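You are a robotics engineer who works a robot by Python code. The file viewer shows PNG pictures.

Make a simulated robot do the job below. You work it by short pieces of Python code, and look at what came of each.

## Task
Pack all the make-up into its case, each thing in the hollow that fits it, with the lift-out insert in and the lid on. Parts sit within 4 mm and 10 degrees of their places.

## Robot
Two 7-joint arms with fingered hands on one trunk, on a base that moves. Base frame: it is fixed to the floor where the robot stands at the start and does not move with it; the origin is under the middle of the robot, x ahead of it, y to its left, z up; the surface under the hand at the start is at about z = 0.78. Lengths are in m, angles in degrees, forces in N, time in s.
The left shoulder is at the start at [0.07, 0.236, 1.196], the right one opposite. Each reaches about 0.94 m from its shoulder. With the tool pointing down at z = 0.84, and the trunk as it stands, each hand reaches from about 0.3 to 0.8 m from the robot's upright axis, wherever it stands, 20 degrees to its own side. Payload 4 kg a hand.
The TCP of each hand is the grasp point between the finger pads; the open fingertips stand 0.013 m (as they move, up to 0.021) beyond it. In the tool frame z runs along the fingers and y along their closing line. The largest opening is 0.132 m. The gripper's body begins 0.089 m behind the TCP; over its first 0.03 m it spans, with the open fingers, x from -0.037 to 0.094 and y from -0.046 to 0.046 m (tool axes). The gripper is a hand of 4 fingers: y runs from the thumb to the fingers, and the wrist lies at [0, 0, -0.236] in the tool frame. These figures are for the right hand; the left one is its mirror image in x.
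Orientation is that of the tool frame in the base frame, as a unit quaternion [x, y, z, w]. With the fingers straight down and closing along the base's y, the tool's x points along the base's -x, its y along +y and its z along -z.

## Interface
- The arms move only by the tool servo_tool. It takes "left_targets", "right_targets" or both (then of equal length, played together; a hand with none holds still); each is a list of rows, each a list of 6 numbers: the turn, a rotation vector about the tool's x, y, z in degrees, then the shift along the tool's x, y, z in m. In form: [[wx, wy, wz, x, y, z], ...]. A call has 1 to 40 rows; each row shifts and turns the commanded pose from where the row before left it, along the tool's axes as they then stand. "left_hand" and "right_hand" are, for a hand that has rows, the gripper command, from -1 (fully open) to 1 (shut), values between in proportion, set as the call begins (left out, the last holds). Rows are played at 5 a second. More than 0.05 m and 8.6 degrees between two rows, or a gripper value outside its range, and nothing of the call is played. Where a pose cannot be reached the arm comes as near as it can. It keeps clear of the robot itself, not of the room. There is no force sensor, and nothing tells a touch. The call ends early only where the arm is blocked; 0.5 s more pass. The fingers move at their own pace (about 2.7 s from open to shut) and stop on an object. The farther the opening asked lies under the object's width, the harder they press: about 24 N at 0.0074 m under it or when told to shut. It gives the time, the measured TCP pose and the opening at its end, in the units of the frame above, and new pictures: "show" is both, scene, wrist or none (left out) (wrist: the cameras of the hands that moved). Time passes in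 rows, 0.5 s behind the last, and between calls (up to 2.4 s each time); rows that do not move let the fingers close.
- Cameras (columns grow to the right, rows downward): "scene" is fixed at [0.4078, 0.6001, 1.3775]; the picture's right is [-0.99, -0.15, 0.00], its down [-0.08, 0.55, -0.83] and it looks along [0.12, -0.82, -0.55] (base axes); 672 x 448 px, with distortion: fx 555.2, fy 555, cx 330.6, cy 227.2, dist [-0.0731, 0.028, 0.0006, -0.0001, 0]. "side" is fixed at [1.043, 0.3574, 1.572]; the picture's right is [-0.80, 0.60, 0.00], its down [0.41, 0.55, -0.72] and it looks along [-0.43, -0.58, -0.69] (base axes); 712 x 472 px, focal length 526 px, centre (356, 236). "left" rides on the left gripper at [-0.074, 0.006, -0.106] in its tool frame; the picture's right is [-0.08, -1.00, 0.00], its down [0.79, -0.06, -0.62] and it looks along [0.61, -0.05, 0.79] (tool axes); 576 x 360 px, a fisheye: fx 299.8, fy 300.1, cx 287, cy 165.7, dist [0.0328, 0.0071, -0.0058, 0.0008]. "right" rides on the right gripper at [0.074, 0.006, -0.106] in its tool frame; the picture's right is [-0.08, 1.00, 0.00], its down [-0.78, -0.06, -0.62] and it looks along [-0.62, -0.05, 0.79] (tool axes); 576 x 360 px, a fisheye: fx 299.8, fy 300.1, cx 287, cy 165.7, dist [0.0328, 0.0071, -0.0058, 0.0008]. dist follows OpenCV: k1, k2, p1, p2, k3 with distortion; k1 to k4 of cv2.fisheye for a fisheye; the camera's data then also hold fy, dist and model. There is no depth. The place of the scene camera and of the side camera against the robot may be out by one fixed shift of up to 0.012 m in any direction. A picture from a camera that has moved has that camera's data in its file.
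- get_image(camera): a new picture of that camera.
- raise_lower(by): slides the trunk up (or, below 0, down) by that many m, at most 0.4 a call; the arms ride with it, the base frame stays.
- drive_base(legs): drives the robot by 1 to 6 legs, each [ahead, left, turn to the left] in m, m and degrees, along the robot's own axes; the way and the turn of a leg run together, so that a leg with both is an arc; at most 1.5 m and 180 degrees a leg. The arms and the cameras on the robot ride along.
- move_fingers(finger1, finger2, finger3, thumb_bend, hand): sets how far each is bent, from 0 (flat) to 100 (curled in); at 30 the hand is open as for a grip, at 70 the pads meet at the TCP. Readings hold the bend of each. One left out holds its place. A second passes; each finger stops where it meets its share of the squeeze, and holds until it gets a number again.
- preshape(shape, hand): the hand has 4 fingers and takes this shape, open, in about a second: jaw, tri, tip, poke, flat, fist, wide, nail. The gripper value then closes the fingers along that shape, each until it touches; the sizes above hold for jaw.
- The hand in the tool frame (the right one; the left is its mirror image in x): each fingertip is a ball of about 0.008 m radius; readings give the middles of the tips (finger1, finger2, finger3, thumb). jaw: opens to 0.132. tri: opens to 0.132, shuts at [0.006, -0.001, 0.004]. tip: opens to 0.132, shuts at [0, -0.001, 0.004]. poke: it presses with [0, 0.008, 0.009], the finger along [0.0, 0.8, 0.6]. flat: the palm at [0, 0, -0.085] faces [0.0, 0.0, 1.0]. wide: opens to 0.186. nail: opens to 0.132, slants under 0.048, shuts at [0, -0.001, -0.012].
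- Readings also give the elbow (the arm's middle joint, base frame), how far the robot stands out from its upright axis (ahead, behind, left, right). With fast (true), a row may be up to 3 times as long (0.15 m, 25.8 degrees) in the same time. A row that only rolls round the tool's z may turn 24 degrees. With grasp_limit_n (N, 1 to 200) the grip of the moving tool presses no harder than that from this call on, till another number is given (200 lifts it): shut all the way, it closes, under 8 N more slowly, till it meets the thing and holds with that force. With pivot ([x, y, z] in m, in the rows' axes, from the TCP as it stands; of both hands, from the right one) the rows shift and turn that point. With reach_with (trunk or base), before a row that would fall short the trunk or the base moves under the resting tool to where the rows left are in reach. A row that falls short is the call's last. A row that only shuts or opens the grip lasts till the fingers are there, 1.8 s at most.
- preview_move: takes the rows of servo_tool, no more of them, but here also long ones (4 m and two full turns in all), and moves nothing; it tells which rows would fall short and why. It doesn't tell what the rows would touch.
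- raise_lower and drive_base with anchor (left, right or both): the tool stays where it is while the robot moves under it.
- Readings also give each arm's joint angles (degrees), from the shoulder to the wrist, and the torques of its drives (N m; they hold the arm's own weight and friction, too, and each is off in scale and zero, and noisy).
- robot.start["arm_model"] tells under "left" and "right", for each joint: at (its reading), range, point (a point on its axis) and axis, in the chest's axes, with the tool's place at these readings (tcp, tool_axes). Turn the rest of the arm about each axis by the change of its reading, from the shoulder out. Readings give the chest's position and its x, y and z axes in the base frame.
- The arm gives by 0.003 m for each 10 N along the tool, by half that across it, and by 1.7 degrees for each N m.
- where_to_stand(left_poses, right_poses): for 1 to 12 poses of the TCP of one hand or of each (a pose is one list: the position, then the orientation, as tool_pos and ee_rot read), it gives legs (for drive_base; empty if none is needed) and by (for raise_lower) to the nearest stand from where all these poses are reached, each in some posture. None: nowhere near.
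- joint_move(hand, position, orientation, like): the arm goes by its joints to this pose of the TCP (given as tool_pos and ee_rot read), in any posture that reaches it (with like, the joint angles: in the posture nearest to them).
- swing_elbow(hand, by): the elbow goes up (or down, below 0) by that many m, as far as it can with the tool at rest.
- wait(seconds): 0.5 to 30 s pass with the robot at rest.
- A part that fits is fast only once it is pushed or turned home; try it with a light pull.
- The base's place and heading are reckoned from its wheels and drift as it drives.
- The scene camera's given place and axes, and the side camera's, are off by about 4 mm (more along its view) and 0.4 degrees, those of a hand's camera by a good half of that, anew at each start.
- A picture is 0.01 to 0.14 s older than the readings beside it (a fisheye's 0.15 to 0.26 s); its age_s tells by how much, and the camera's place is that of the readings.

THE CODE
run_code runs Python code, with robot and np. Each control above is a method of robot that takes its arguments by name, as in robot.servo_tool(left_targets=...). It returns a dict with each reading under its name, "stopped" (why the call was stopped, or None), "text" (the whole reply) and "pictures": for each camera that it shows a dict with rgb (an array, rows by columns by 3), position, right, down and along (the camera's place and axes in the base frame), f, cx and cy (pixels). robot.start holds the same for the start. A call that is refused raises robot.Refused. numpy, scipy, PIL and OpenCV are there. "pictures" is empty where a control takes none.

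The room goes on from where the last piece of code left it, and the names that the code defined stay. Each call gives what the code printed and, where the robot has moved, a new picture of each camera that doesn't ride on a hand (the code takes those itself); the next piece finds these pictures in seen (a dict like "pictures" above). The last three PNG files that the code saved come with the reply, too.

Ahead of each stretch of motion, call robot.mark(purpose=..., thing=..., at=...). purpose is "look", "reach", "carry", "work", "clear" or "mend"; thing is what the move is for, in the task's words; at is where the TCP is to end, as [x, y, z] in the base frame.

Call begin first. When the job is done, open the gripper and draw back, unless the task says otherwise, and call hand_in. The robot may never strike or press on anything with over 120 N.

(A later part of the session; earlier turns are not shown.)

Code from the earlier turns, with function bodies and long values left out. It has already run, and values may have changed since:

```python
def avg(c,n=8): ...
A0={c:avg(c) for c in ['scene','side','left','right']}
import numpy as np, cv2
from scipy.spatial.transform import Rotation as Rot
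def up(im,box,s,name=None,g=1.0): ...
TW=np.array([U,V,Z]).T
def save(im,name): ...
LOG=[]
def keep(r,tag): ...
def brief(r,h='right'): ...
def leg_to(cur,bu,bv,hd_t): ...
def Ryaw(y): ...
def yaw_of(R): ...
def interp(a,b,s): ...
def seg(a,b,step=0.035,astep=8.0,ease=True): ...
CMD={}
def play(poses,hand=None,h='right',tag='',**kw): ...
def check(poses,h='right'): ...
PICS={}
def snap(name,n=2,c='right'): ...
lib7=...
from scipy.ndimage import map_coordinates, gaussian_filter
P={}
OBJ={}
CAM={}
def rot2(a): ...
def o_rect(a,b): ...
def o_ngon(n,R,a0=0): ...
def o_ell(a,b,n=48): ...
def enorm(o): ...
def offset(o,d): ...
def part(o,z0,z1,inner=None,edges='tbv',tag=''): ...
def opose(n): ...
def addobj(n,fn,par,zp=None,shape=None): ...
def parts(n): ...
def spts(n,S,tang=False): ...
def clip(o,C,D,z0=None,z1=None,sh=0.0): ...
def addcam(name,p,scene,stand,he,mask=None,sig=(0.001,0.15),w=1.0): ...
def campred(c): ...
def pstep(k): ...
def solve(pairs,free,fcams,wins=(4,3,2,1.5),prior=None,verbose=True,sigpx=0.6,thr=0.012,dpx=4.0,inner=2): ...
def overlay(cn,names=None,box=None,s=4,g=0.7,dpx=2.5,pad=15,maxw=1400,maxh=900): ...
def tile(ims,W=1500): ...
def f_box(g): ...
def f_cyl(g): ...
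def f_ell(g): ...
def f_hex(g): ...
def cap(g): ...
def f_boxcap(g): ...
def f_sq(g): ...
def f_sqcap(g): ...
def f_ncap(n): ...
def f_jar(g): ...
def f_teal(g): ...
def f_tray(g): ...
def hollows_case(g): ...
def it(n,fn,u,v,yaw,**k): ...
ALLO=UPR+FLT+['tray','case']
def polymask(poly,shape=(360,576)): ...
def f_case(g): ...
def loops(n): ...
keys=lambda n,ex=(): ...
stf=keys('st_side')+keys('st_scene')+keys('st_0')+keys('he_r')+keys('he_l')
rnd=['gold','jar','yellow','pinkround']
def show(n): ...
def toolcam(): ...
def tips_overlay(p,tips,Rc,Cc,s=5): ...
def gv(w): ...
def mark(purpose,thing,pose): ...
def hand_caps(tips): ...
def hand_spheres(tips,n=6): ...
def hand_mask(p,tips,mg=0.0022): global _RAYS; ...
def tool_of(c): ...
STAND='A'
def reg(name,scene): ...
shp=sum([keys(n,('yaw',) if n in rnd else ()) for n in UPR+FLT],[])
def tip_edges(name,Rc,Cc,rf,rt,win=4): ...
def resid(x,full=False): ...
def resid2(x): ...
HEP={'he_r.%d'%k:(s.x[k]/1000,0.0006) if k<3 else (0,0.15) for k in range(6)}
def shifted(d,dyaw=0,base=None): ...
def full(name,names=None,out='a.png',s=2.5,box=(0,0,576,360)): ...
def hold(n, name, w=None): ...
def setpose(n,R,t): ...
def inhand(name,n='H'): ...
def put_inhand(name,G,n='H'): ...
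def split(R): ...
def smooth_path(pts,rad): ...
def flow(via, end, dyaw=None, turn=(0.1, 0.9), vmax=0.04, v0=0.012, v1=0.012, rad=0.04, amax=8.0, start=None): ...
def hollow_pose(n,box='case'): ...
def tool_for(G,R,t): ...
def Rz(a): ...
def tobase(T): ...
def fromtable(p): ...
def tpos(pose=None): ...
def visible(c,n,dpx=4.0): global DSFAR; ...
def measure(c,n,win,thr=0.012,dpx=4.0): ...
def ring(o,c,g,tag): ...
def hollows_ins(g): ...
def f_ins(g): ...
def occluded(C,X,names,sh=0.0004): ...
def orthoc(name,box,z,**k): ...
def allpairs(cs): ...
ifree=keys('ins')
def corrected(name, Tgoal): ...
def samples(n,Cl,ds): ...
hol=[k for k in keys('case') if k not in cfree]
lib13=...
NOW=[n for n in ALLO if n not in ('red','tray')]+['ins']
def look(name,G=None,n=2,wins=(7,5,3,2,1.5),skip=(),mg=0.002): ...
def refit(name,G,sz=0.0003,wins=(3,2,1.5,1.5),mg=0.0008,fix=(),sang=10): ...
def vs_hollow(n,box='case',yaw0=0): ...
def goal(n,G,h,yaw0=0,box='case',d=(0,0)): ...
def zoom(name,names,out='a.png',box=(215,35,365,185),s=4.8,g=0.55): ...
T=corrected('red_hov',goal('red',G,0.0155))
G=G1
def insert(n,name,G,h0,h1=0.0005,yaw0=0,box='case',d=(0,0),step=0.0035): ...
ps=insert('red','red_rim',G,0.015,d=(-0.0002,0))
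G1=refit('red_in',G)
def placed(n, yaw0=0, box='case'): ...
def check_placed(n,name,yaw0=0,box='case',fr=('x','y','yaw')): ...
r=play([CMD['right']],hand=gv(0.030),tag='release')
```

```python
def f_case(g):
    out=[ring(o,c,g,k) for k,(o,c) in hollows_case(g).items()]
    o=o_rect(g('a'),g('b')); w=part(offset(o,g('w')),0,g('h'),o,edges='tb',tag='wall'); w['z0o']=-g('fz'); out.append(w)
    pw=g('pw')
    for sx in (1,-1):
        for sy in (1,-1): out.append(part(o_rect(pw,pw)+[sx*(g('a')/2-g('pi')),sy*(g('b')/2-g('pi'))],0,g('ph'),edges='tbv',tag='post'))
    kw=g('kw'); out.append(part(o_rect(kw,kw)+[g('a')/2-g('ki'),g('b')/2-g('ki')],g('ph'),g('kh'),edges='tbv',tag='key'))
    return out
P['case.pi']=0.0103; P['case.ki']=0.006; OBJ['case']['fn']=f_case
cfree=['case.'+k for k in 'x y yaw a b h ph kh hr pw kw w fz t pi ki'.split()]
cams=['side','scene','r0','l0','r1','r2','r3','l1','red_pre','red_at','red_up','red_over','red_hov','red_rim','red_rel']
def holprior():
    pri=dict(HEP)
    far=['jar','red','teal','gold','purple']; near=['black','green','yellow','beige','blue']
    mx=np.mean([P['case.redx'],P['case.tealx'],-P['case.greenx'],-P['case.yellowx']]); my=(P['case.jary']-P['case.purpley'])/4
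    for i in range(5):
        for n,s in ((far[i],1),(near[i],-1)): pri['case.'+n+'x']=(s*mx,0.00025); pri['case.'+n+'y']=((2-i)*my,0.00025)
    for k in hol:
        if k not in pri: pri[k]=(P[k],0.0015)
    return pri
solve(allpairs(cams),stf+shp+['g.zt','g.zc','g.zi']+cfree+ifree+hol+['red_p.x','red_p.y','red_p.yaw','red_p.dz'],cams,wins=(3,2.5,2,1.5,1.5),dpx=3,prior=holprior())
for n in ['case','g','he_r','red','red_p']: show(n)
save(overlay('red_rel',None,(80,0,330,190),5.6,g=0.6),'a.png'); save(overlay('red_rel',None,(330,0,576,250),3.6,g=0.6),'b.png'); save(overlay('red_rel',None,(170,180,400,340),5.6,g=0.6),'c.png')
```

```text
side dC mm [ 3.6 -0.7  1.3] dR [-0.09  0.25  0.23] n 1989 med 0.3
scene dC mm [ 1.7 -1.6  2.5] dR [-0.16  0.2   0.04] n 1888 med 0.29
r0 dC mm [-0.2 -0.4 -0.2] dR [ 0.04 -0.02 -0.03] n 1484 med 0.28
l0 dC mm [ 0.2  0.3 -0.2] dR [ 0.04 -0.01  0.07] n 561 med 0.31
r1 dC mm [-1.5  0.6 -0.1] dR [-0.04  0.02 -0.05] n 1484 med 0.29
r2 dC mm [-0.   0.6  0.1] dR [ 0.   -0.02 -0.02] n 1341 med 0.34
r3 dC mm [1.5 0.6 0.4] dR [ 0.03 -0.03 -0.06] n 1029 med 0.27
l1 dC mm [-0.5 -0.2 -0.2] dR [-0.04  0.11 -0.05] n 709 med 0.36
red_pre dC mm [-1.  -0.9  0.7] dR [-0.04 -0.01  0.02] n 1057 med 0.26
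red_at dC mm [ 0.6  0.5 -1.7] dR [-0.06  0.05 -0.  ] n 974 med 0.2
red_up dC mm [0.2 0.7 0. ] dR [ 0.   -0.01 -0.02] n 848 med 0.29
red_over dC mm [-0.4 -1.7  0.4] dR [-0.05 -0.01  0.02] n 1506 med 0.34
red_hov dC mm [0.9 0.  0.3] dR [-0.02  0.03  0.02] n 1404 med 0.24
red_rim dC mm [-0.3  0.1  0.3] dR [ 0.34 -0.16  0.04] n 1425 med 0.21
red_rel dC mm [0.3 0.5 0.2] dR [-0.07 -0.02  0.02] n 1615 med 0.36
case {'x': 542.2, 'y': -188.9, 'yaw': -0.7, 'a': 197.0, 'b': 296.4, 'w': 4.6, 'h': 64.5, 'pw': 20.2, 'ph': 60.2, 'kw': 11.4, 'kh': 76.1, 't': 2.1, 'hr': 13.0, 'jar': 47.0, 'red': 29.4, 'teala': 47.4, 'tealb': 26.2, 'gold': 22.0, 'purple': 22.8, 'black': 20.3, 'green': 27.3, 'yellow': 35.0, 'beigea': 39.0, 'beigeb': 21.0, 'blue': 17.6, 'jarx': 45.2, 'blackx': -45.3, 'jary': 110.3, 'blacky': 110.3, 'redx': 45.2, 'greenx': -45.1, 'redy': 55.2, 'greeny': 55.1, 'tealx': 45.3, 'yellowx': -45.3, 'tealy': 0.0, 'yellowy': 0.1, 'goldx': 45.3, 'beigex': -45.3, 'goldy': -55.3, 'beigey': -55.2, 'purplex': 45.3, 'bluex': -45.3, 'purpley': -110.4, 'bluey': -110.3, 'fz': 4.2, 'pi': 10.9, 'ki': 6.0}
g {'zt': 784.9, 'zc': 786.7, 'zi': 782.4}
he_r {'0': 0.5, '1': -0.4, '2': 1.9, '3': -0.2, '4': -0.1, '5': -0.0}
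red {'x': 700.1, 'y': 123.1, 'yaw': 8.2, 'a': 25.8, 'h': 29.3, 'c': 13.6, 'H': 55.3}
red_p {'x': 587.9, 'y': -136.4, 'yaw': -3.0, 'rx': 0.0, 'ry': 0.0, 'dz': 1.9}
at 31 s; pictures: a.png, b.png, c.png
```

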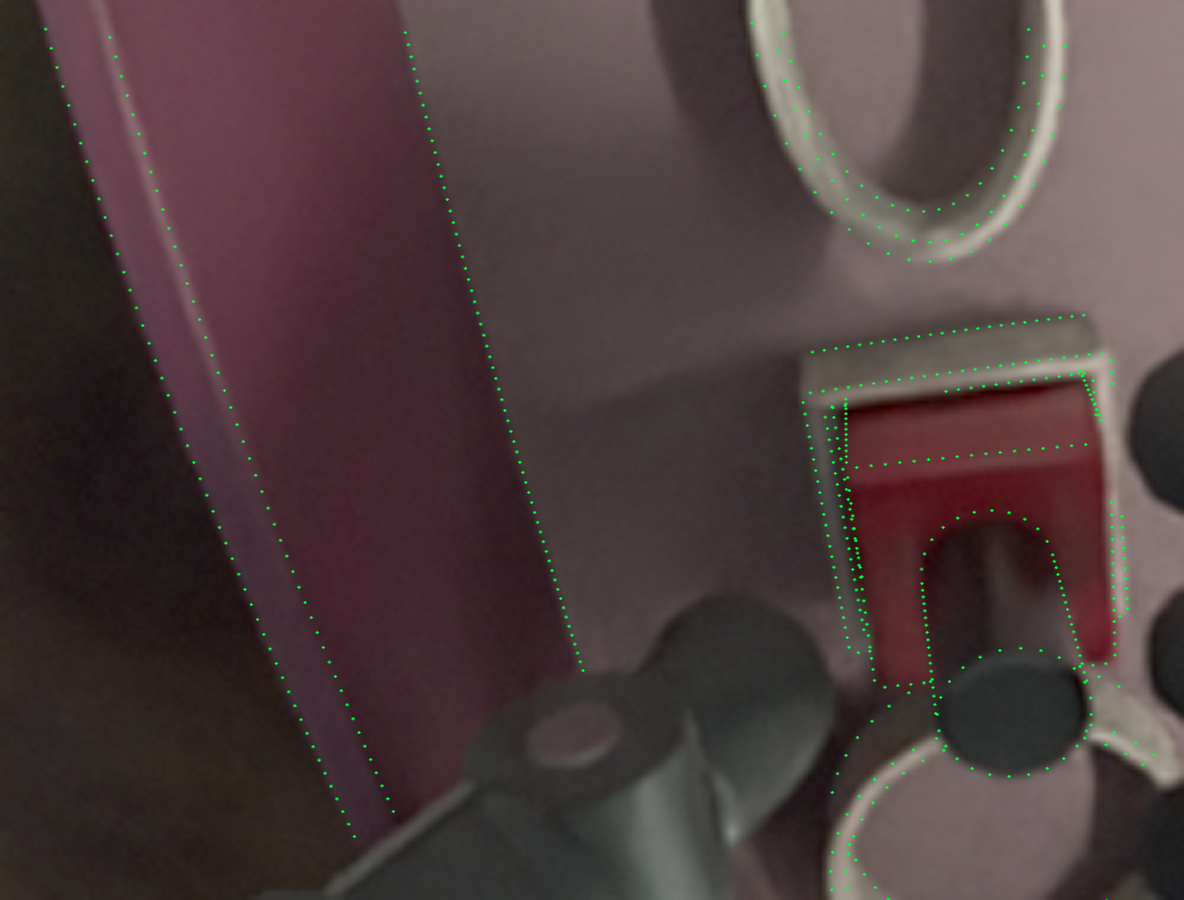

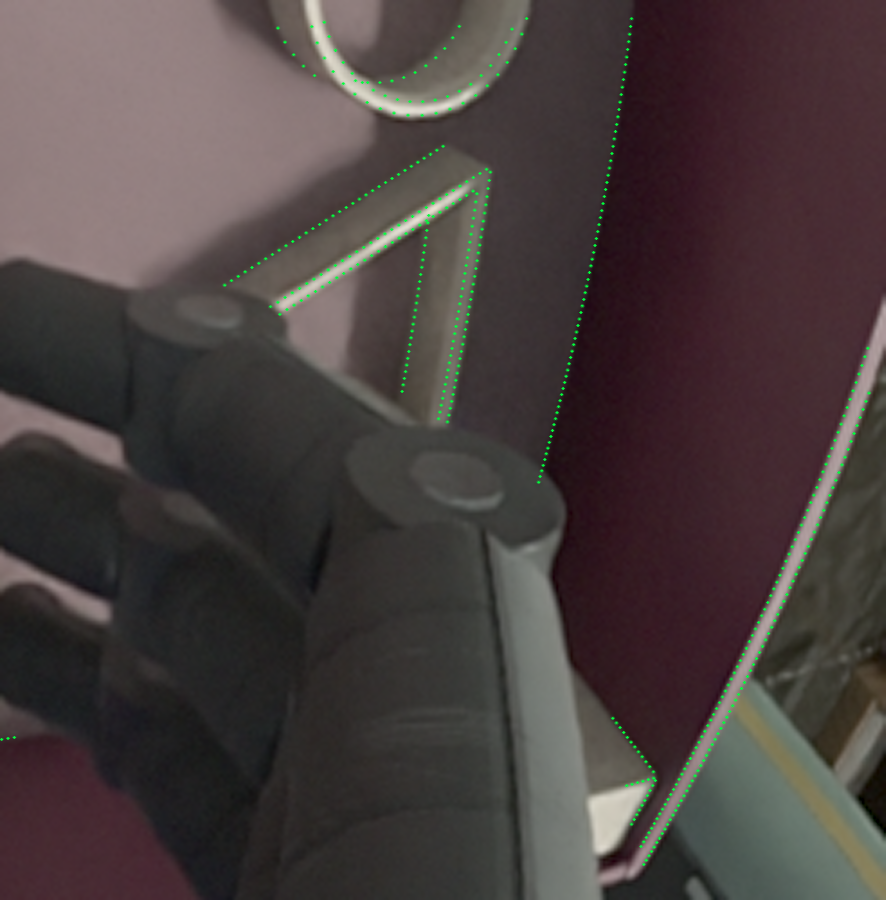

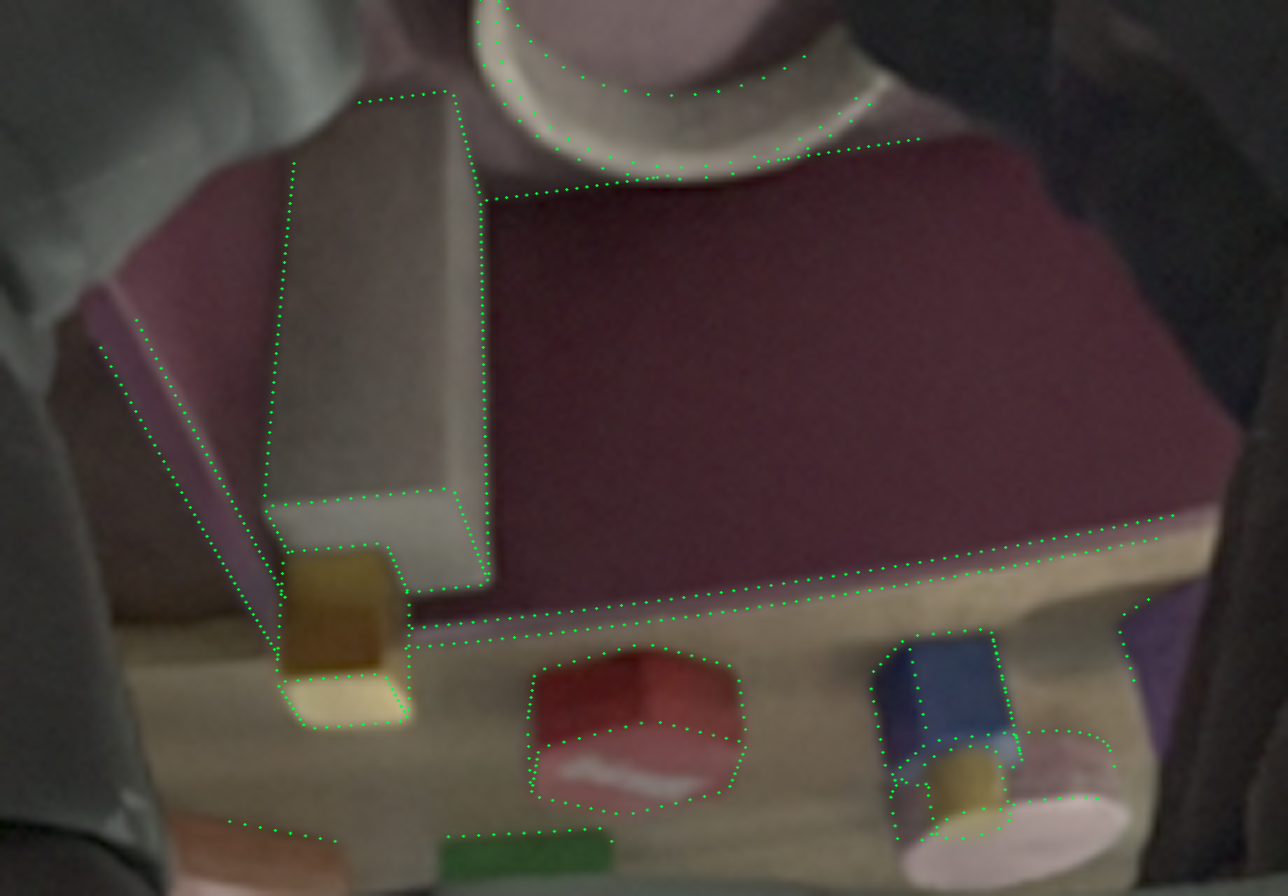

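```python
def side_shift(im0,im1,boxes):
    out={}
    for k,(x0,y0,x1,y1) in boxes.items():
        a=im0[y0:y1,x0:x1].mean(2).astype(np.float32); b=im1[y0:y1,x0:x1].mean(2).astype(np.float32)
        a=a-gaussian_filter(a,4); b=b-gaussian_filter(b,4)
        try:
            cc,M=cv2.findTransformECC(a,b,np.eye(2,3,dtype=np.float32),cv2.MOTION_TRANSLATION,(3,100,1e-6),None,1); out[k]=(round(cc,2),round(float(M[0,2]),2),round(float(M[1,2]),2))
        except Exception as e: out[k]=None
    return out
SB={'case near right':(425,200,455,243),'case near left':(345,228,385,256),'case far left':(320,140,338,175),'insert':(195,270,305,315),'tray':(280,360,420,440),'lid':(175,135,300,195)}
s1=avg('side',2)
print(side_shift(A0['side']['rgbf'],s1['rgbf'],SB))
c0=dict(CAM['red_rel'])
for sub in (['case'],[n for n in NOW if n not in('case','red_p')]):
    st_,_=solve([('red_rel',n) for n in sub],[],['red_rel'],wins=(4,3,2,1.5),dpx=3); print(tool_of(CAM['red_rel'])[1]*1000)
for sub in (['case'],[n for n in NOW if n not in('case','red_p')]):
    st_,_=solve([('red_rim',n) for n in sub],[],['red_rim'],wins=(4,3,2,1.5),dpx=3); print(tool_of(CAM['red_rim'])[1]*1000)
```

```text
{'case near right': (0.98, -0.09, -0.02), 'case near left': (0.93, 0.09, -0.18), 'case far left': (0.95, 0.2, 0.18), 'insert': (0.95, -0.06, 0.04), 'tray': (0.84, 0.08, 0.17), 'lid': (0.92, 0.02, 0.02)}
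red_rel dC mm [0.2 0.5 0.2] dR [-0.06 -0.05  0.01] n 1043 med 0.2
[ 591.448 -134.957  839.052]
red_rel dC mm [0.3 0.4 0. ] dR [-0.04 -0.02  0.02] n 468 med 0.38
[ 591.511 -134.953  838.848]
red_rim dC mm [-0.3  0.2  0.3] dR [ 0.31 -0.16  0.06] n 896 med 0.21
[ 590.761 -134.447  854.553]
red_rim dC mm [-0.5  0.1  0.8] dR [ 0.27 -0.11 -0.01] n 534 med 0.21
[ 590.59  -134.589  855.022]
at 31 s; pictures: none, as the robot has not moved
```

```python
lib14=r'''
def sdf2(o,q):
    a=o; b=np.roll(o,-1,0); e=b-a; w=q[:,None,:]-a[None]; t=np.clip((w*e).sum(2)/(e*e).sum(1),0,1)
    d=np.linalg.norm(w-t[...,None]*e,axis=2).min(1); ins=((w*enorm(o)).sum(2)<0).all(1)
    return np.where(ins,-d,d)
def dist_to(X,n):
    R,t=opose(n); L=(X-t)@R; best=np.full(len(X),9.); tags=['']*len(X)
    for pt in parts(n):
        if pt.get('noocc'): pt=dict(pt,o=o_rect(*np.ptp(pt['o'],axis=0)),inner=o_rect(*np.ptp(pt['inner'],axis=0)))
        d2=sdf2(pt['o'],L[:,:2])
        if pt['inner'] is not None: d2=np.maximum(d2,-sdf2(pt['inner'],L[:,:2]))
        dz=np.maximum(pt['z0']-L[:,2],L[:,2]-pt['z1'])
        d=np.where((d2>0)&(dz>0),np.hypot(d2,dz),np.maximum(d2,dz))
        for i in np.where(d<best)[0]: tags[i]=pt['tag']
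        best=np.minimum(best,d)
    return best,tags
def tips_for(w,wo=None,yc=0.0):
    wo=w if wo is None else wo
    return [[0.023,wo/2+0.008,0.005],[0,yc+w/2+0.008,0.0055],[-0.023,wo/2+0.008,0.005],[0,yc-w/2-0.0085,0.004]]
def clearance(poses,tips,skip=(),held=None,top=3,base=True):
    S=hand_spheres(tips,5)
    if held is not None:
        G,n=held; pts=[]
        for pt in parts(n):
            o=pt['o'][::max(1,len(pt['o'])//12)]
            pts+=[np.c_[o,np.full(len(o),z_)] for z_ in (pt['z0'],pt['z1'])]
        pts=np.vstack(pts)@G[0].T+G[1]; S=np.vstack([S,np.c_[pts,np.zeros(len(pts))]])
    res={}
    for i,(R,p) in enumerate(poses):
        if base: R,p=TW.T@R,TW.T@p
        X=S[:,:3]@R.T+p
        for n in NOW:
            if n in skip: continue
            if np.linalg.norm(opose(n)[1][:2]-p[:2])>(0.16 if n not in('case','ins','lid','ins_p') else 0.4): continue
            d,tg=dist_to(X,n); d=d-S[:,3]; j=d.argmin(); k=n+':'+tg[j]+(':held' if S[j,3]==0 else ':f%d'%(j//15+1))
            if d[j]<res.get(k,(9,))[0]: res[k]=(d[j],i)
    return [(k,round(float(v[0])*1000,1),v[1]) for k,v in sorted(res.items(),key=lambda x:x[1][0])[:top]]
def bias_at(p):
    rec=[(tool_of(CAM[k])[1],PICS[k]['cmd'][1]@TW) for k in CAM if k in PICS and PICS[k].get('cmd') is not None and CAM[k]['stand']==STAND]
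    if not rec: return np.zeros(3)
    d=np.array([a-b for a,b in rec]); w=np.array([np.exp(-np.sum((a-p)**2)/(2*0.12**2))+1e-4 for a,b in rec])*0.93**np.arange(len(rec))[::-1]
    return (d*w[:,None]).sum(0)/w.sum()
def cmd_for(Tg): return TW@Tg[0],TW@(Tg[1]-bias_at(Tg[1]))
def Rtool(yaw,roll=0,pitch=0): return TW.T@Ryaw(yaw)@Rot.from_rotvec(np.radians([roll,pitch,0])).as_matrix()
def grasp_pose(n,yaw,hT,roll=0,yc=0.001,xc=0.0,pitch=0):
    R=Rtool(yaw,roll,pitch); t=opose(n)[1]; return R,t+[0,0,hT-0.005]-R@np.array([xc,yc,0.005])
def go(ps,purpose,thing,hand=None,tag='',**kw):
    tx=check(ps)
    if not tx.startswith('every'): print('NOT PLAYED:',tx); raise RuntimeError('out of reach')
    mark(purpose,thing,ps[-1]); return play(ps,hand=hand,tag=tag,**kw)
def above(T,z): return np.array([T[1][0],T[1][1],z])
def refine_item(n,name,shape=False,extra=()):
    cs=[c for c in CAM if n in CAM[c]['scene'] and c not in ('red_grip','red_grip2')] if shape else [name]
    fr=keys(n,('yaw',) if n in rnd else ()) if shape else [n+'.'+k for k in (('x','y') if n in rnd else ('x','y','yaw'))]
    w0={c:CAM[c]['w'] for c in cs}
    for c in cs:
        if c!=name and c not in extra: CAM[c]['w']*=0.15*min(1,(0.2/np.linalg.norm(CAM[c]['C']-opose(n)[1]))**2)
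    st_,sd=solve([(c,n) for c in cs],fr,[],wins=(4,3,2,1.5,1.5),dpx=2,thr=0.008)
    for c in cs: CAM[c]['w']=w0[c]
    show(n); print(st_.get((name,n)))
def item_in_tool(n,name,h):
    Rt,pt=tool_of(CAM[name]); v=(opose(n)[1]+[0,0,h]-pt)@Rt; print(n,'in tool mm',np.round(v*1000,1),'tool yaw %.1f'%yaw_of(TW@Rt),'tool z',np.round(Rt[:,2],3)); return v
'''
open('lib14.py','w').write(lib14); exec(lib14)
for k in CAM:
    if k in PICS and PICS[k].get('cmd') is not None: print(k,np.round((tool_of(CAM[k])[1]-PICS[k]['cmd'][1]@TW)*1000,1))
setpose('red_p',opose('case')[0],hollow_pose('red')[1]+[-0.0005,0.0005,0])
show('teal')
Tg=grasp_pose('teal',P['teal.yaw']+180,0.052+0.018); T=cmd_for(Tg)
ps=flow([above(CMD['right'],0.905),above(T,0.905)],T,turn=(0.15,0.85))
print(len(ps),clearance(ps,tips_for(0.040)))
r=go(ps,'reach','teal oval stick',hand=gv(0.040),tag='pre teal')
look('teal_pre',skip=('teal',)); refine_item('teal','teal_pre',True); item_in_tool('teal','teal_pre',0.047); full('teal_pre')
```

```text
r3 [ 1.7 -0.5 -0.5]
red_pre [ 0.1 -0.5 -1.2]
red_at [ 1.8 -0.9  0. ]
red_grip [ 2.6 -1.1 -0.9]
red_grip2 [ 2.8 -1.  -0.8]
red_up [ 1.5  0.1 -1.4]
red_over [ 0.1 -2.4  1.2]
red_hov [ 1.3 -0.9  0.7]
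red_rim [ 0.2 -0.6  1.1]
red_in [-0.4 -0.7 -0.5]
red_rel [ 0.4 -1.  -0.1]
teal {'x': 462.1, 'y': 340.7, 'yaw': -51.7, 'a': 43.3, 'b': 21.7, 'h': 37.3, 'c': -0.8, 'H': 56.1}
18 [('case:wall:f4', 8.7, 0), ('teal::f4', 10.5, 17), ('red_p::f2', 11.2, 0)]
pre teal t=35.3 read-cmd mm [-0.7  0.6 -0.8] deg [-0.25  0.05 -0.03] open 0.0402 q [89.7, 0.7, -114.2, 121.1, -69.2, -12.4, -15.2] chest z 1.2885
{"right joints allow a turn about the tool's z of": [190.0, -160.0]}
teal_pre cam in read tool [  73.9    6.8 -107.1] in cmd tool [  72.9    6.4 -106.4] rot [-0.27 -0.07 -0.06]
teal_pre dC mm [0.1 1.  0.4] dR [ 0.07 -0.03  0.02] n 38 med 0.5
teal {'x': 461.0, 'y': 341.5, 'yaw': -51.4, 'a': 44.0, 'b': 22.2, 'h': 36.0, 'c': -0.7, 'H': 54.5}
(136, 170, 0.3168416272040492)
teal in tool mm [ 2.1  0.8 24.1] tool yaw 128.3 tool z [-0.004  0.004 -1.   ]
at 35 s; pictures: scene, side, a.png
```

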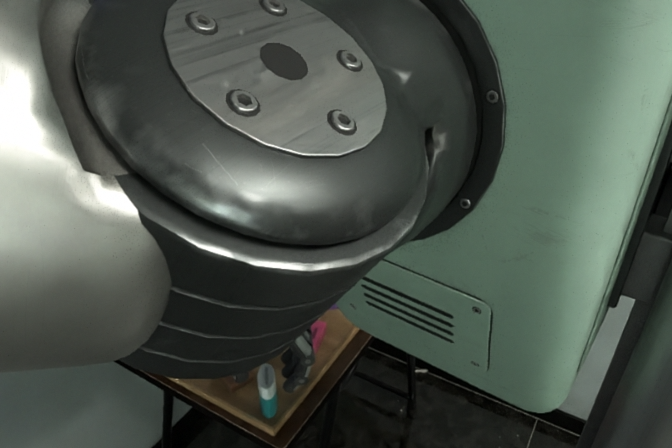

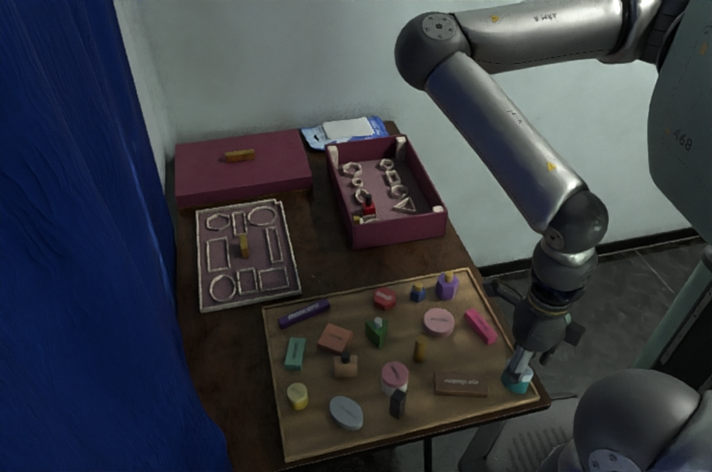

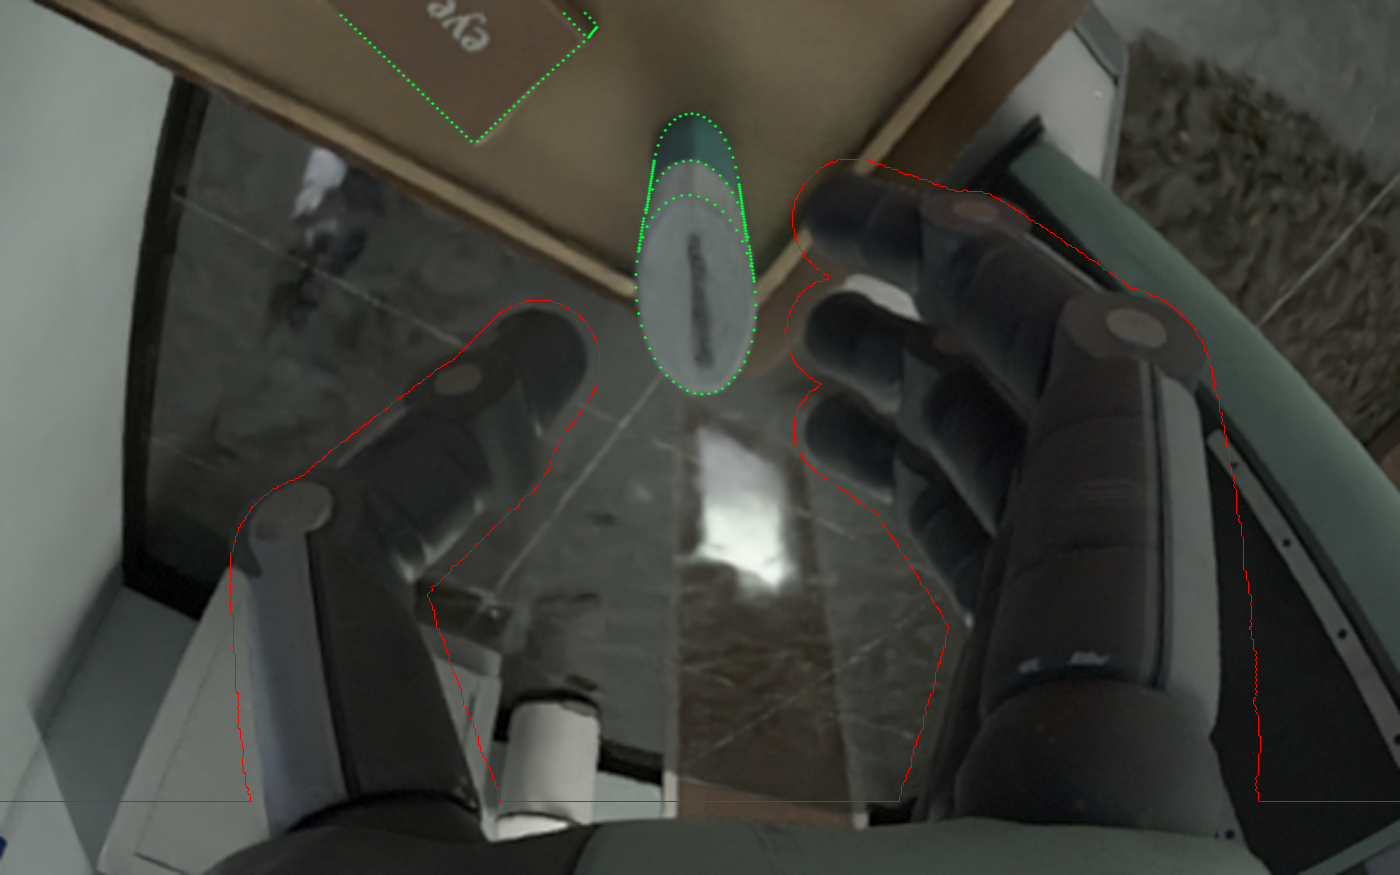

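```python
CTG=np.array([0.0743,0.0059,-0.1067])
_addcam=addcam
def addcam(name,p,scene,stand,he,mask=None,sig=(0.001,0.15),w=1.0):
    if p.get('cmd') is not None and he=='r' and not p.get('contact'):
        p=dict(p); p['position']=0.45*np.array(p['position'])+0.55*(p['cmd'][1]+p['cmd'][0]@CTG); sig=(0.0008,0.15)
    return _addcam(name,p,scene,stand,he,mask,sig,w)
def f_tray(g):
    o=o_rect(g('a'),g('b')); p=part(o,0,g('h'),offset(o,-g('t')),edges='t'); return [p]
P['tray.h']=0.004; P['tray.t']=0.005
CAM['teal_pre']['scene'].append('tray'); NOW.append('tray')
tc=['r3','red_pre','red_at','red_up','l1','r1','r2','side','scene','r0','teal_pre']
solve([(c,'tray') for c in tc],keys('tray'),[],wins=(5,4,3,2,1.5),dpx=4); show('tray')
c=addcam('teal_pre',PICS['teal_pre'],NOW,STAND,'r',CAM['teal_pre']['mask'])
tcams=[c for c in CAM if 'teal' in CAM[c]['scene'] and c not in('red_grip','red_grip2')]
solve([('teal_pre',n) for n in ('tray','shadow')]+[(c,'teal') for c in tcams],keys('teal'),['teal_pre'],wins=(4,3,2,1.5),dpx=3,thr=0.008); show('teal')
item_in_tool('teal','teal_pre',0.047)
save(tile([full('teal_pre',None,None,1.6),overlay('red_pre',['tray'],(0,0,576,360),1.6)],2000),'a.png')
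```

```text
tray {'x': 641.1, 'y': 224.8, 'yaw': 0.3, 'a': 421.6, 'b': 301.8, 'h': 4.5, 't': 4.8}
teal_pre dC mm [0.2 1.4 0.6] dR [ 0.02  0.18 -0.06] n 381 med 0.43
teal {'x': 461.7, 'y': 340.9, 'yaw': -51.6, 'a': 43.2, 'b': 21.9, 'h': 37.4, 'c': -0.7, 'H': 56.2}
teal in tool mm [ 2.8  0.8 24.5] tool yaw 128.3 tool z [-0.007  0.003 -1.   ]
at 35 s; pictures: a.png
```

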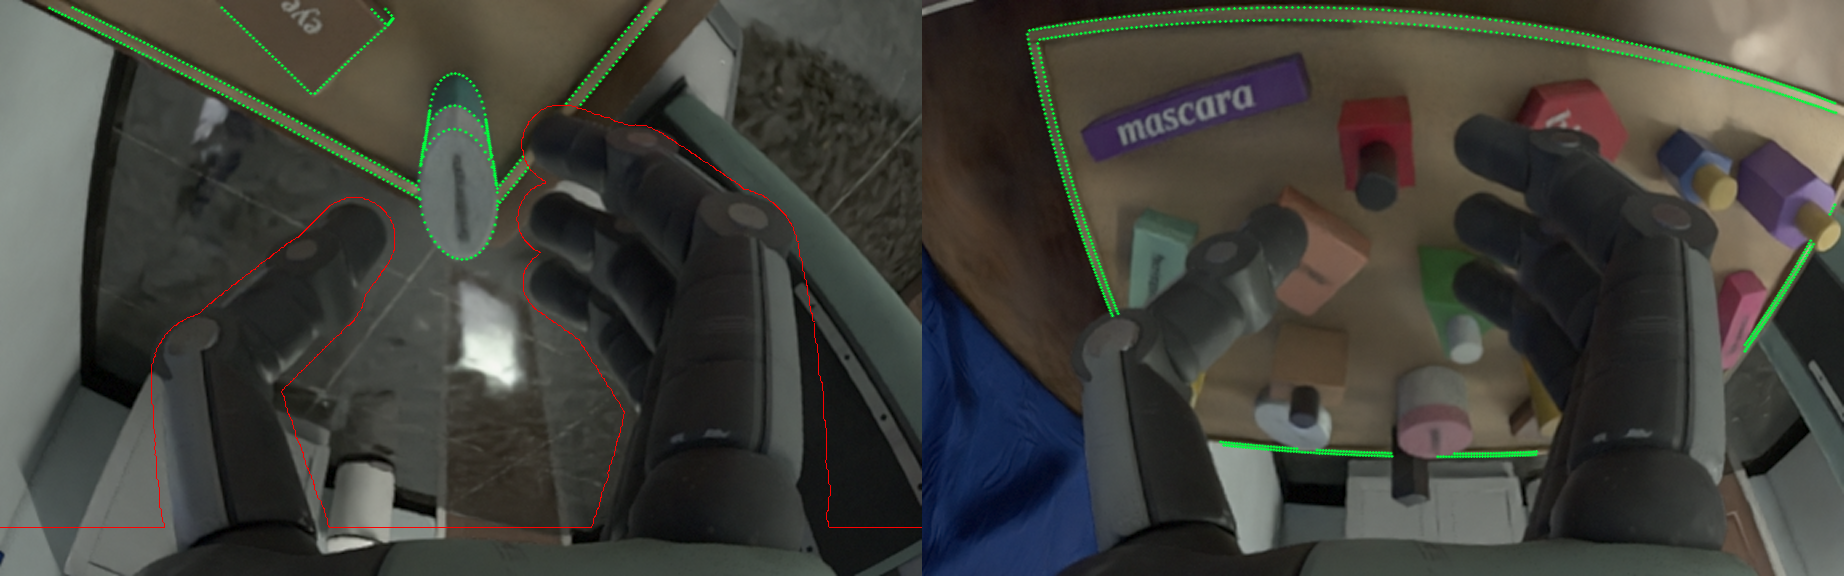

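```python
def descend(n,name,yaw,hT,thing,w,roll=0,yc=0.001,xc=0.0,pitch=0):
    T=corrected(name,grasp_pose(n,yaw,hT,roll,yc,xc,pitch)); ps=seg(CMD['right'],T,0.008)
    print('clear',clearance(ps,tips_for(w)))
    return go(ps,'reach',thing,hand=gv(w),tag='at '+n)
def fingers(tag,**k):
    r=keep(robot.move_fingers(hand='right',**k),tag); print(tag,'t',r['time'],np.round(np.array(r['right_fingertips'])*1000,1).tolist(),r['right_bend'],r['right_opening']); return r
r=descend('teal','teal_pre',P['teal.yaw']+180,0.051,'teal oval stick',0.034)
c=look('teal_at'); item_in_tool('teal','teal_at',0.046); print(r['right_fingertips'],r['right_bend']); zoom('teal_at',['teal','tray'],box=(200,35,380,215),s=4)
```

```text
clear [('teal::f4', 4.6, 1), ('shadow::f4', 33.7, 3), ('gloss::f1', 48.8, 3)]
at teal t=37.2 read-cmd mm [ 0.6  0.  -2.2] deg [ 0.01 -0.43  0.22] open 0.0336 q [87.5, 1.1, -116.5, 119.2, -67.6, -15.2, -17.5] chest z 1.2885
{"right joints allow a turn about the tool's z of": [190.0, -160.0]}
teal_at cam in read tool [  74.1    7.3 -109.1] in cmd tool [  75.2    7.1 -106.3] rot [-0.08 -0.39 -0.01]
teal_at dC mm [0.2 2.  0.5] dR [ 0.05  0.03 -0.07] n 382 med 0.5
teal in tool mm [-0.1  1.7  5.2] tool yaw 128.3 tool z [ 0.002  0.007 -1.   ]
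[[0.0226, 0.0248, 0.0058], [-0.0001, 0.0251, 0.0058], [-0.0231, 0.0251, 0.0054], [-0.0001, -0.0269, 0.0037]] [60.0, 60.0, 60.0, 60.0]
at 37 s; pictures: scene, side, a.png
```

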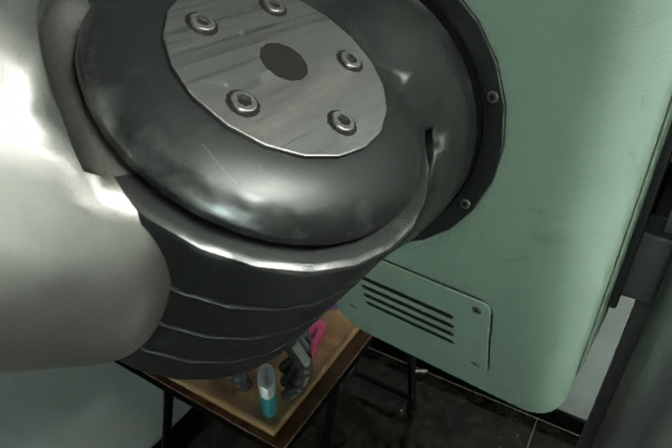

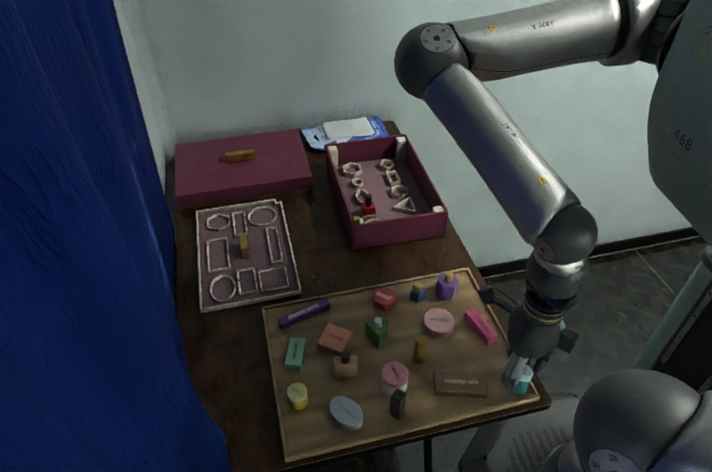

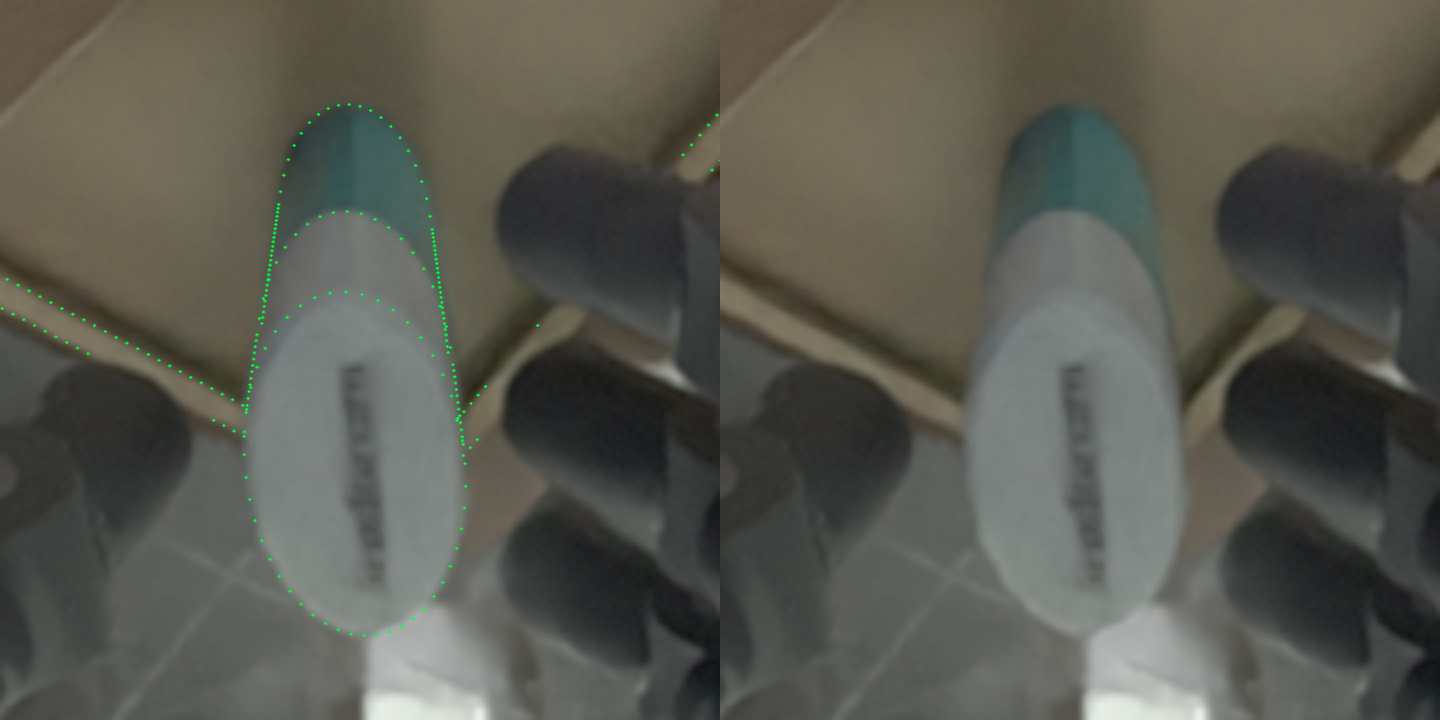

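```python
def take(n,name_at):
    Rt,pt=tool_of(CAM[name_at]); R,t=opose(n); G=(Rt.T@R,(t-pt)@Rt); hold(n,name_at); NOW.remove(n); return G
r=fingers('pinch',finger2=75,thumb_bend=75)
G=take('teal','teal_at'); look('teal_grip',G); G=refit('teal_grip',G); show('H'); zoom('teal_grip',['H'],box=(200,35,380,215),s=4)
```

```text
pinch t 38.3 [[22.6, 24.8, 5.8], [-0.2, 20.3, 3.5], [-23.1, 25.1, 5.4], [-0.3, -16.9, 3.8]] [60.0, 63.0, 60.0, 66.0] 0.0321
teal_grip cam in read tool [  74.2    7.6 -109. ] in cmd tool [  75.1    6.8 -106.7] rot [-0.06 -0.37 -0.03]
teal_grip dC mm [0.7 0.7 0.6] dR [-0.08  0.01 -0.11] n 268 med 0.37
in hand: bottom [-1.7  0.6 51.4] up [0.3 2.2] yaw 1.2 fit [(119, 153, 0.36206780272676325)]
H {'x': 462.4, 'y': 341.6, 'z': 784.8, 'yaw': -52.9, 'rx': 1.9, 'ry': -1.7}
at 38 s; pictures: scene, side, a.png
```

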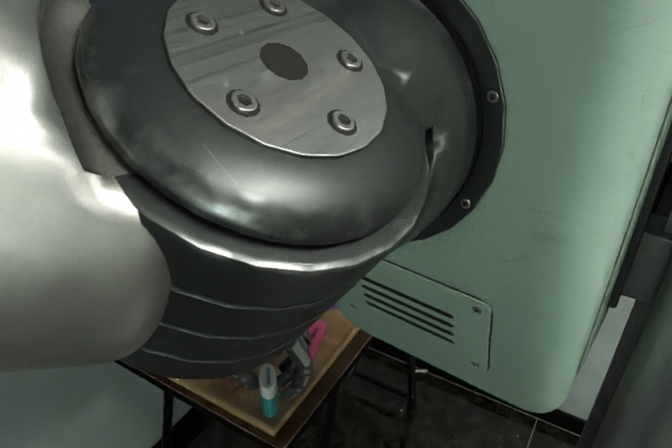

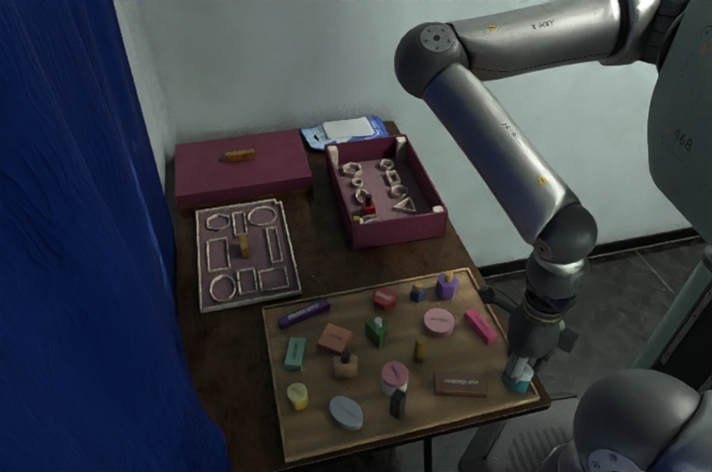

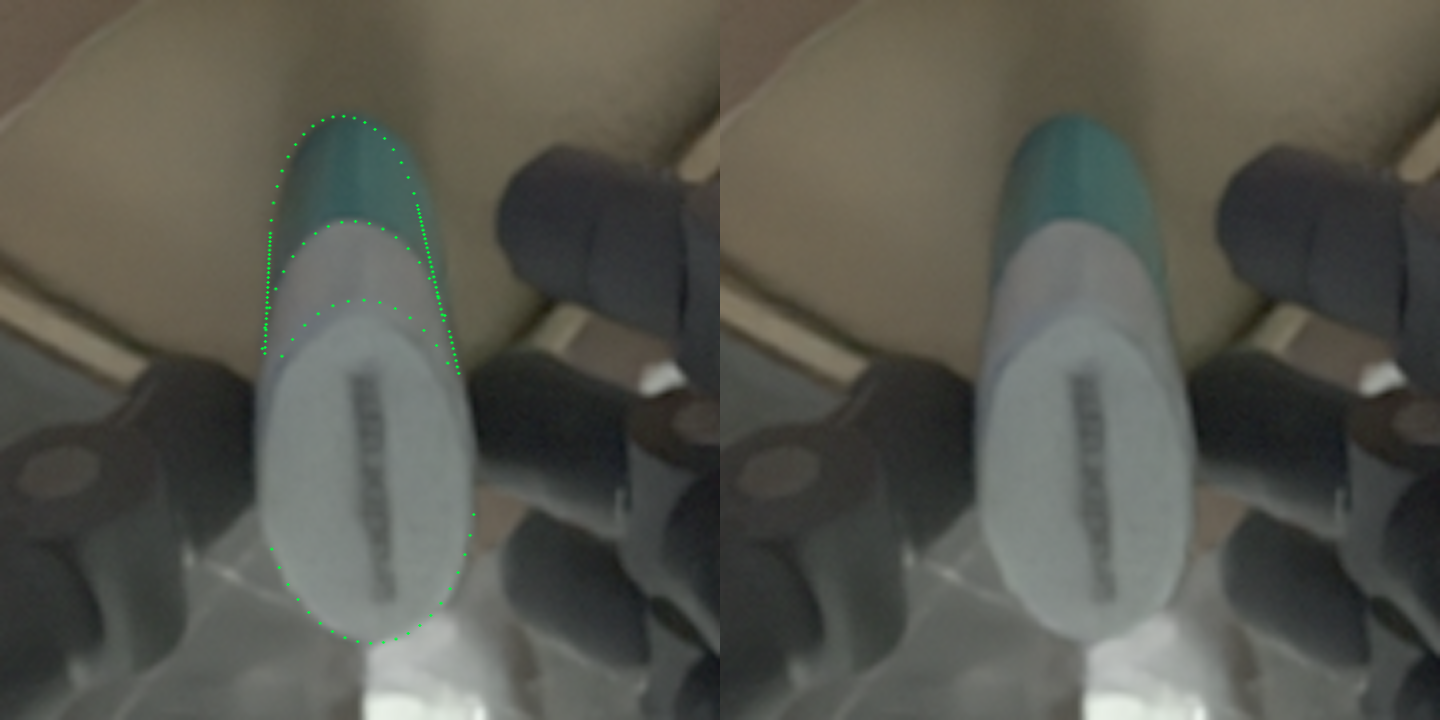

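```python
src=lib7[lib7.index('def solve('):lib7.index('def overlay(')]
src=src.replace("inner=2):","inner=2,extra=None):").replace("            d=-np.linalg.solve(H,b)","""            if extra is not None:
                r=extra(); J=np.zeros((len(r),NP))
                for k in free:
                    h=pstep(k); P[k]+=h; J[:,fi[k]]=(extra()-r)/h; P[k]-=h
                H+=J.T@J; b+=J.T@r
            d=-np.linalg.solve(H,b)""")
exec(src); open('lib15.py','w').write(src)
def refit(name,G,hg=None,sx=0.0006,sz=0.0012,wins=(4,3,2,1.5,1.5),mg=0.0008,fix=(),sang=6,G0=None,thr=0.008):
    # hg: height of the grip over the thing's bottom; the grip point keeps its x (sx) and about its z (sz)
    c=CAM[name]; m0=c['mask']; c['mask']=hand_mask(PICS[name],PICS[name]['read']['right_fingertips'],mg)
    G0=G0 or G; hg=hg or G0[1][2]-0.005; g0=G0[1]+G0[0][:,2]*hg
    def extra():
        R,t=inhand(name); g=t+R[:,2]*hg; w=np.degrees(Rot.from_matrix(R@G0[0].T).as_rotvec())
        return np.r_[(g[0]-g0[0])/sx,(g[2]-g0[2])/sz,w/sang]
    put_inhand(name,G)
    st_,sd=solve([(name,'H')],[k for k in keys('H') if k.split('.')[1] not in fix],[],wins=wins,dpx=2,thr=thr,extra=extra,sigpx=1.0); c['mask']=m0
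    G1=inhand(name); print('in hand: bottom',np.round(G1[1]*1000,1),'grip',np.round((G1[1]+G1[0][:,2]*hg)*1000,1),'up',np.round(np.degrees(G1[0][:2,2]),1),'yaw %.1f'%np.degrees(np.arctan2(G1[0][1,0],G1[0][0,0])),'fit',[(a,b_,round(m,2)) for a,b_,m in st_.values()],'sd z %.1f'%(sd['H.z']*1000))
    return G1
NOW.append('teal'); refine_item('teal','teal_at',True,extra=('teal_pre',)); G0=take('teal','teal_at'); print(G0[1]*1000)
G=refit('teal_grip',G0); G=refit('teal_grip',G0,sx=0.005,sz=0.005); G=refit('teal_grip',G0)
save(np.hstack([overlay('teal_at',['teal'],(240,45,340,205),5.5,g=0.55),overlay('teal_grip',['H'],(240,45,340,205),5.5,g=0.55)]),'a.png')
```

```text
teal {'x': 461.4, 'y': 341.4, 'yaw': -51.7, 'a': 44.2, 'b': 22.3, 'h': 36.6, 'c': -0.4, 'H': 55.0}
(146, 180, 0.4375963984379013)
[-0.551  1.921 51.217]
in hand: bottom [-2.   0.9 50.8] grip [-1.8  2.4  4.6] up [0.3 1.9] yaw 0.9 fit [(119, 151, 0.4)] sd z 0.4
in hand: bottom [-2.4  0.7 51.4] grip [-2.2  2.4  5.2] up [0.3 2. ] yaw 1.2 fit [(122, 154, 0.38)] sd z 0.5
in hand: bottom [-2.   0.9 50.8] grip [-1.8  2.4  4.6] up [0.3 1.9] yaw 0.9 fit [(119, 151, 0.4)] sd z 0.4
at 38 s; pictures: a.png
```

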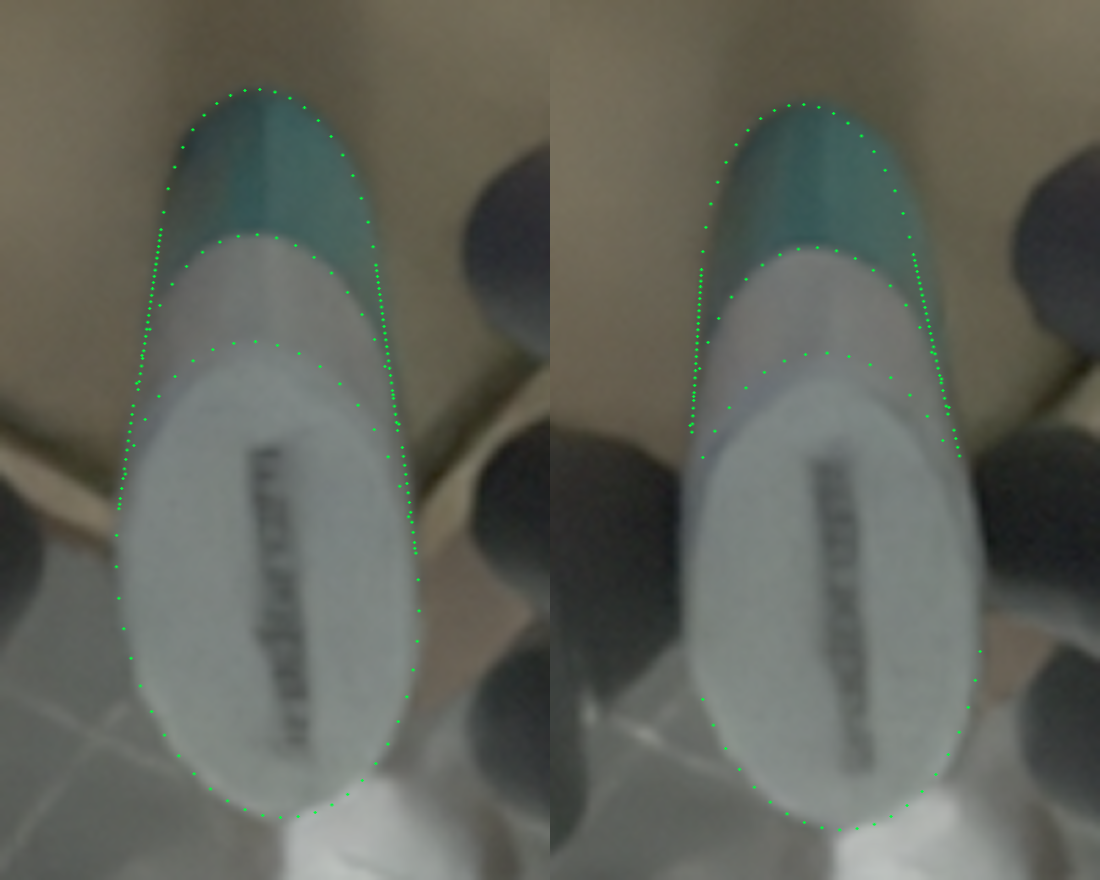

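```python
def carry(n,G,thing,yaw0,h=0.019,box='case',zc=None,dyaw=None,via=(),zlift=None,play_it=True,turn=(0.12,0.8),d=(0,0)):
    T=cmd_for(goal(n,G,h,yaw0,box,d)); zc=zc or 0.8745+G[1][2]+0.004
    ps=flow([above(CMD['right'],zlift or zc)]+list(via)+[above(T,zc)],T,dyaw=dyaw,turn=turn,v0=0.01,v1=0.006,rad=0.035)
    tips=LOG[-1]['right_fingertips']; print(len(ps),'end yaw',np.round(split(T[0])[0],1),np.round(np.degrees(split(T[0])[1]),1),'clear',clearance(ps[1:],tips,held=(G,'H'),skip=('tray',),top=4))
    Te=tobase(goal(n,G,0.0,yaw0,box)); print('seated',clearance([Te],tips))
    if play_it: return go(ps,'carry',thing,tag='hover '+n)
r=carry('teal',G,'deodorant stick',-90)
look('teal_hov',G); G1=refit('teal_hov',G); vs_hollow('teal',yaw0=-90); zoom('teal_hov',['case','H'],box=(200,25,380,215),s=4)
```

```text
22 end yaw 90.2 [-1.9  0.3  0. ] clear [('case:teal:held', 5.6, 20), ('red_p::held', 19.6, 19), ('case:wall:held', 27.3, 12), ('shadow::held', 33.0, 0)]
seated [('case:wall:f4', 8.3, 0), ('red_p::f3', 20.8, 0), ('ins:edge:f4', 147.9, 0)]
hover teal t=43.8 read-cmd mm [ 0.8  0.8 -0.6] deg [-0.09  0.14 -0.05] open 0.0322 q [98.1, 68.8, -123.2, 89.8, -66.1, 3.1, -74.6] chest z 1.2869
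{"right joints allow a turn about the tool's z of": [250.0, -100.0]}
teal_hov cam in read tool [  74.7    7.1 -106.3] in cmd tool [  73.7    6.1 -105.9] rot [-0.04  0.04 -0.05]
teal_hov dC mm [ 0.1 -1.3 -0.6] dR [ 0.03 -0.04  0.09] n 1505 med 0.4
in hand: bottom [ 0.7  2.9 50.6] grip [-1.6  2.8  4.8] up [-2.9 -0. ] yaw -0.3 fit [(134, 149, 0.3)] sd z 0.4
teal vs hollow mm [-1.7 -3.3 17.9] yaw 1.4 tilt -3.1 1.7
at 44 s; pictures: scene, side, a.png
```

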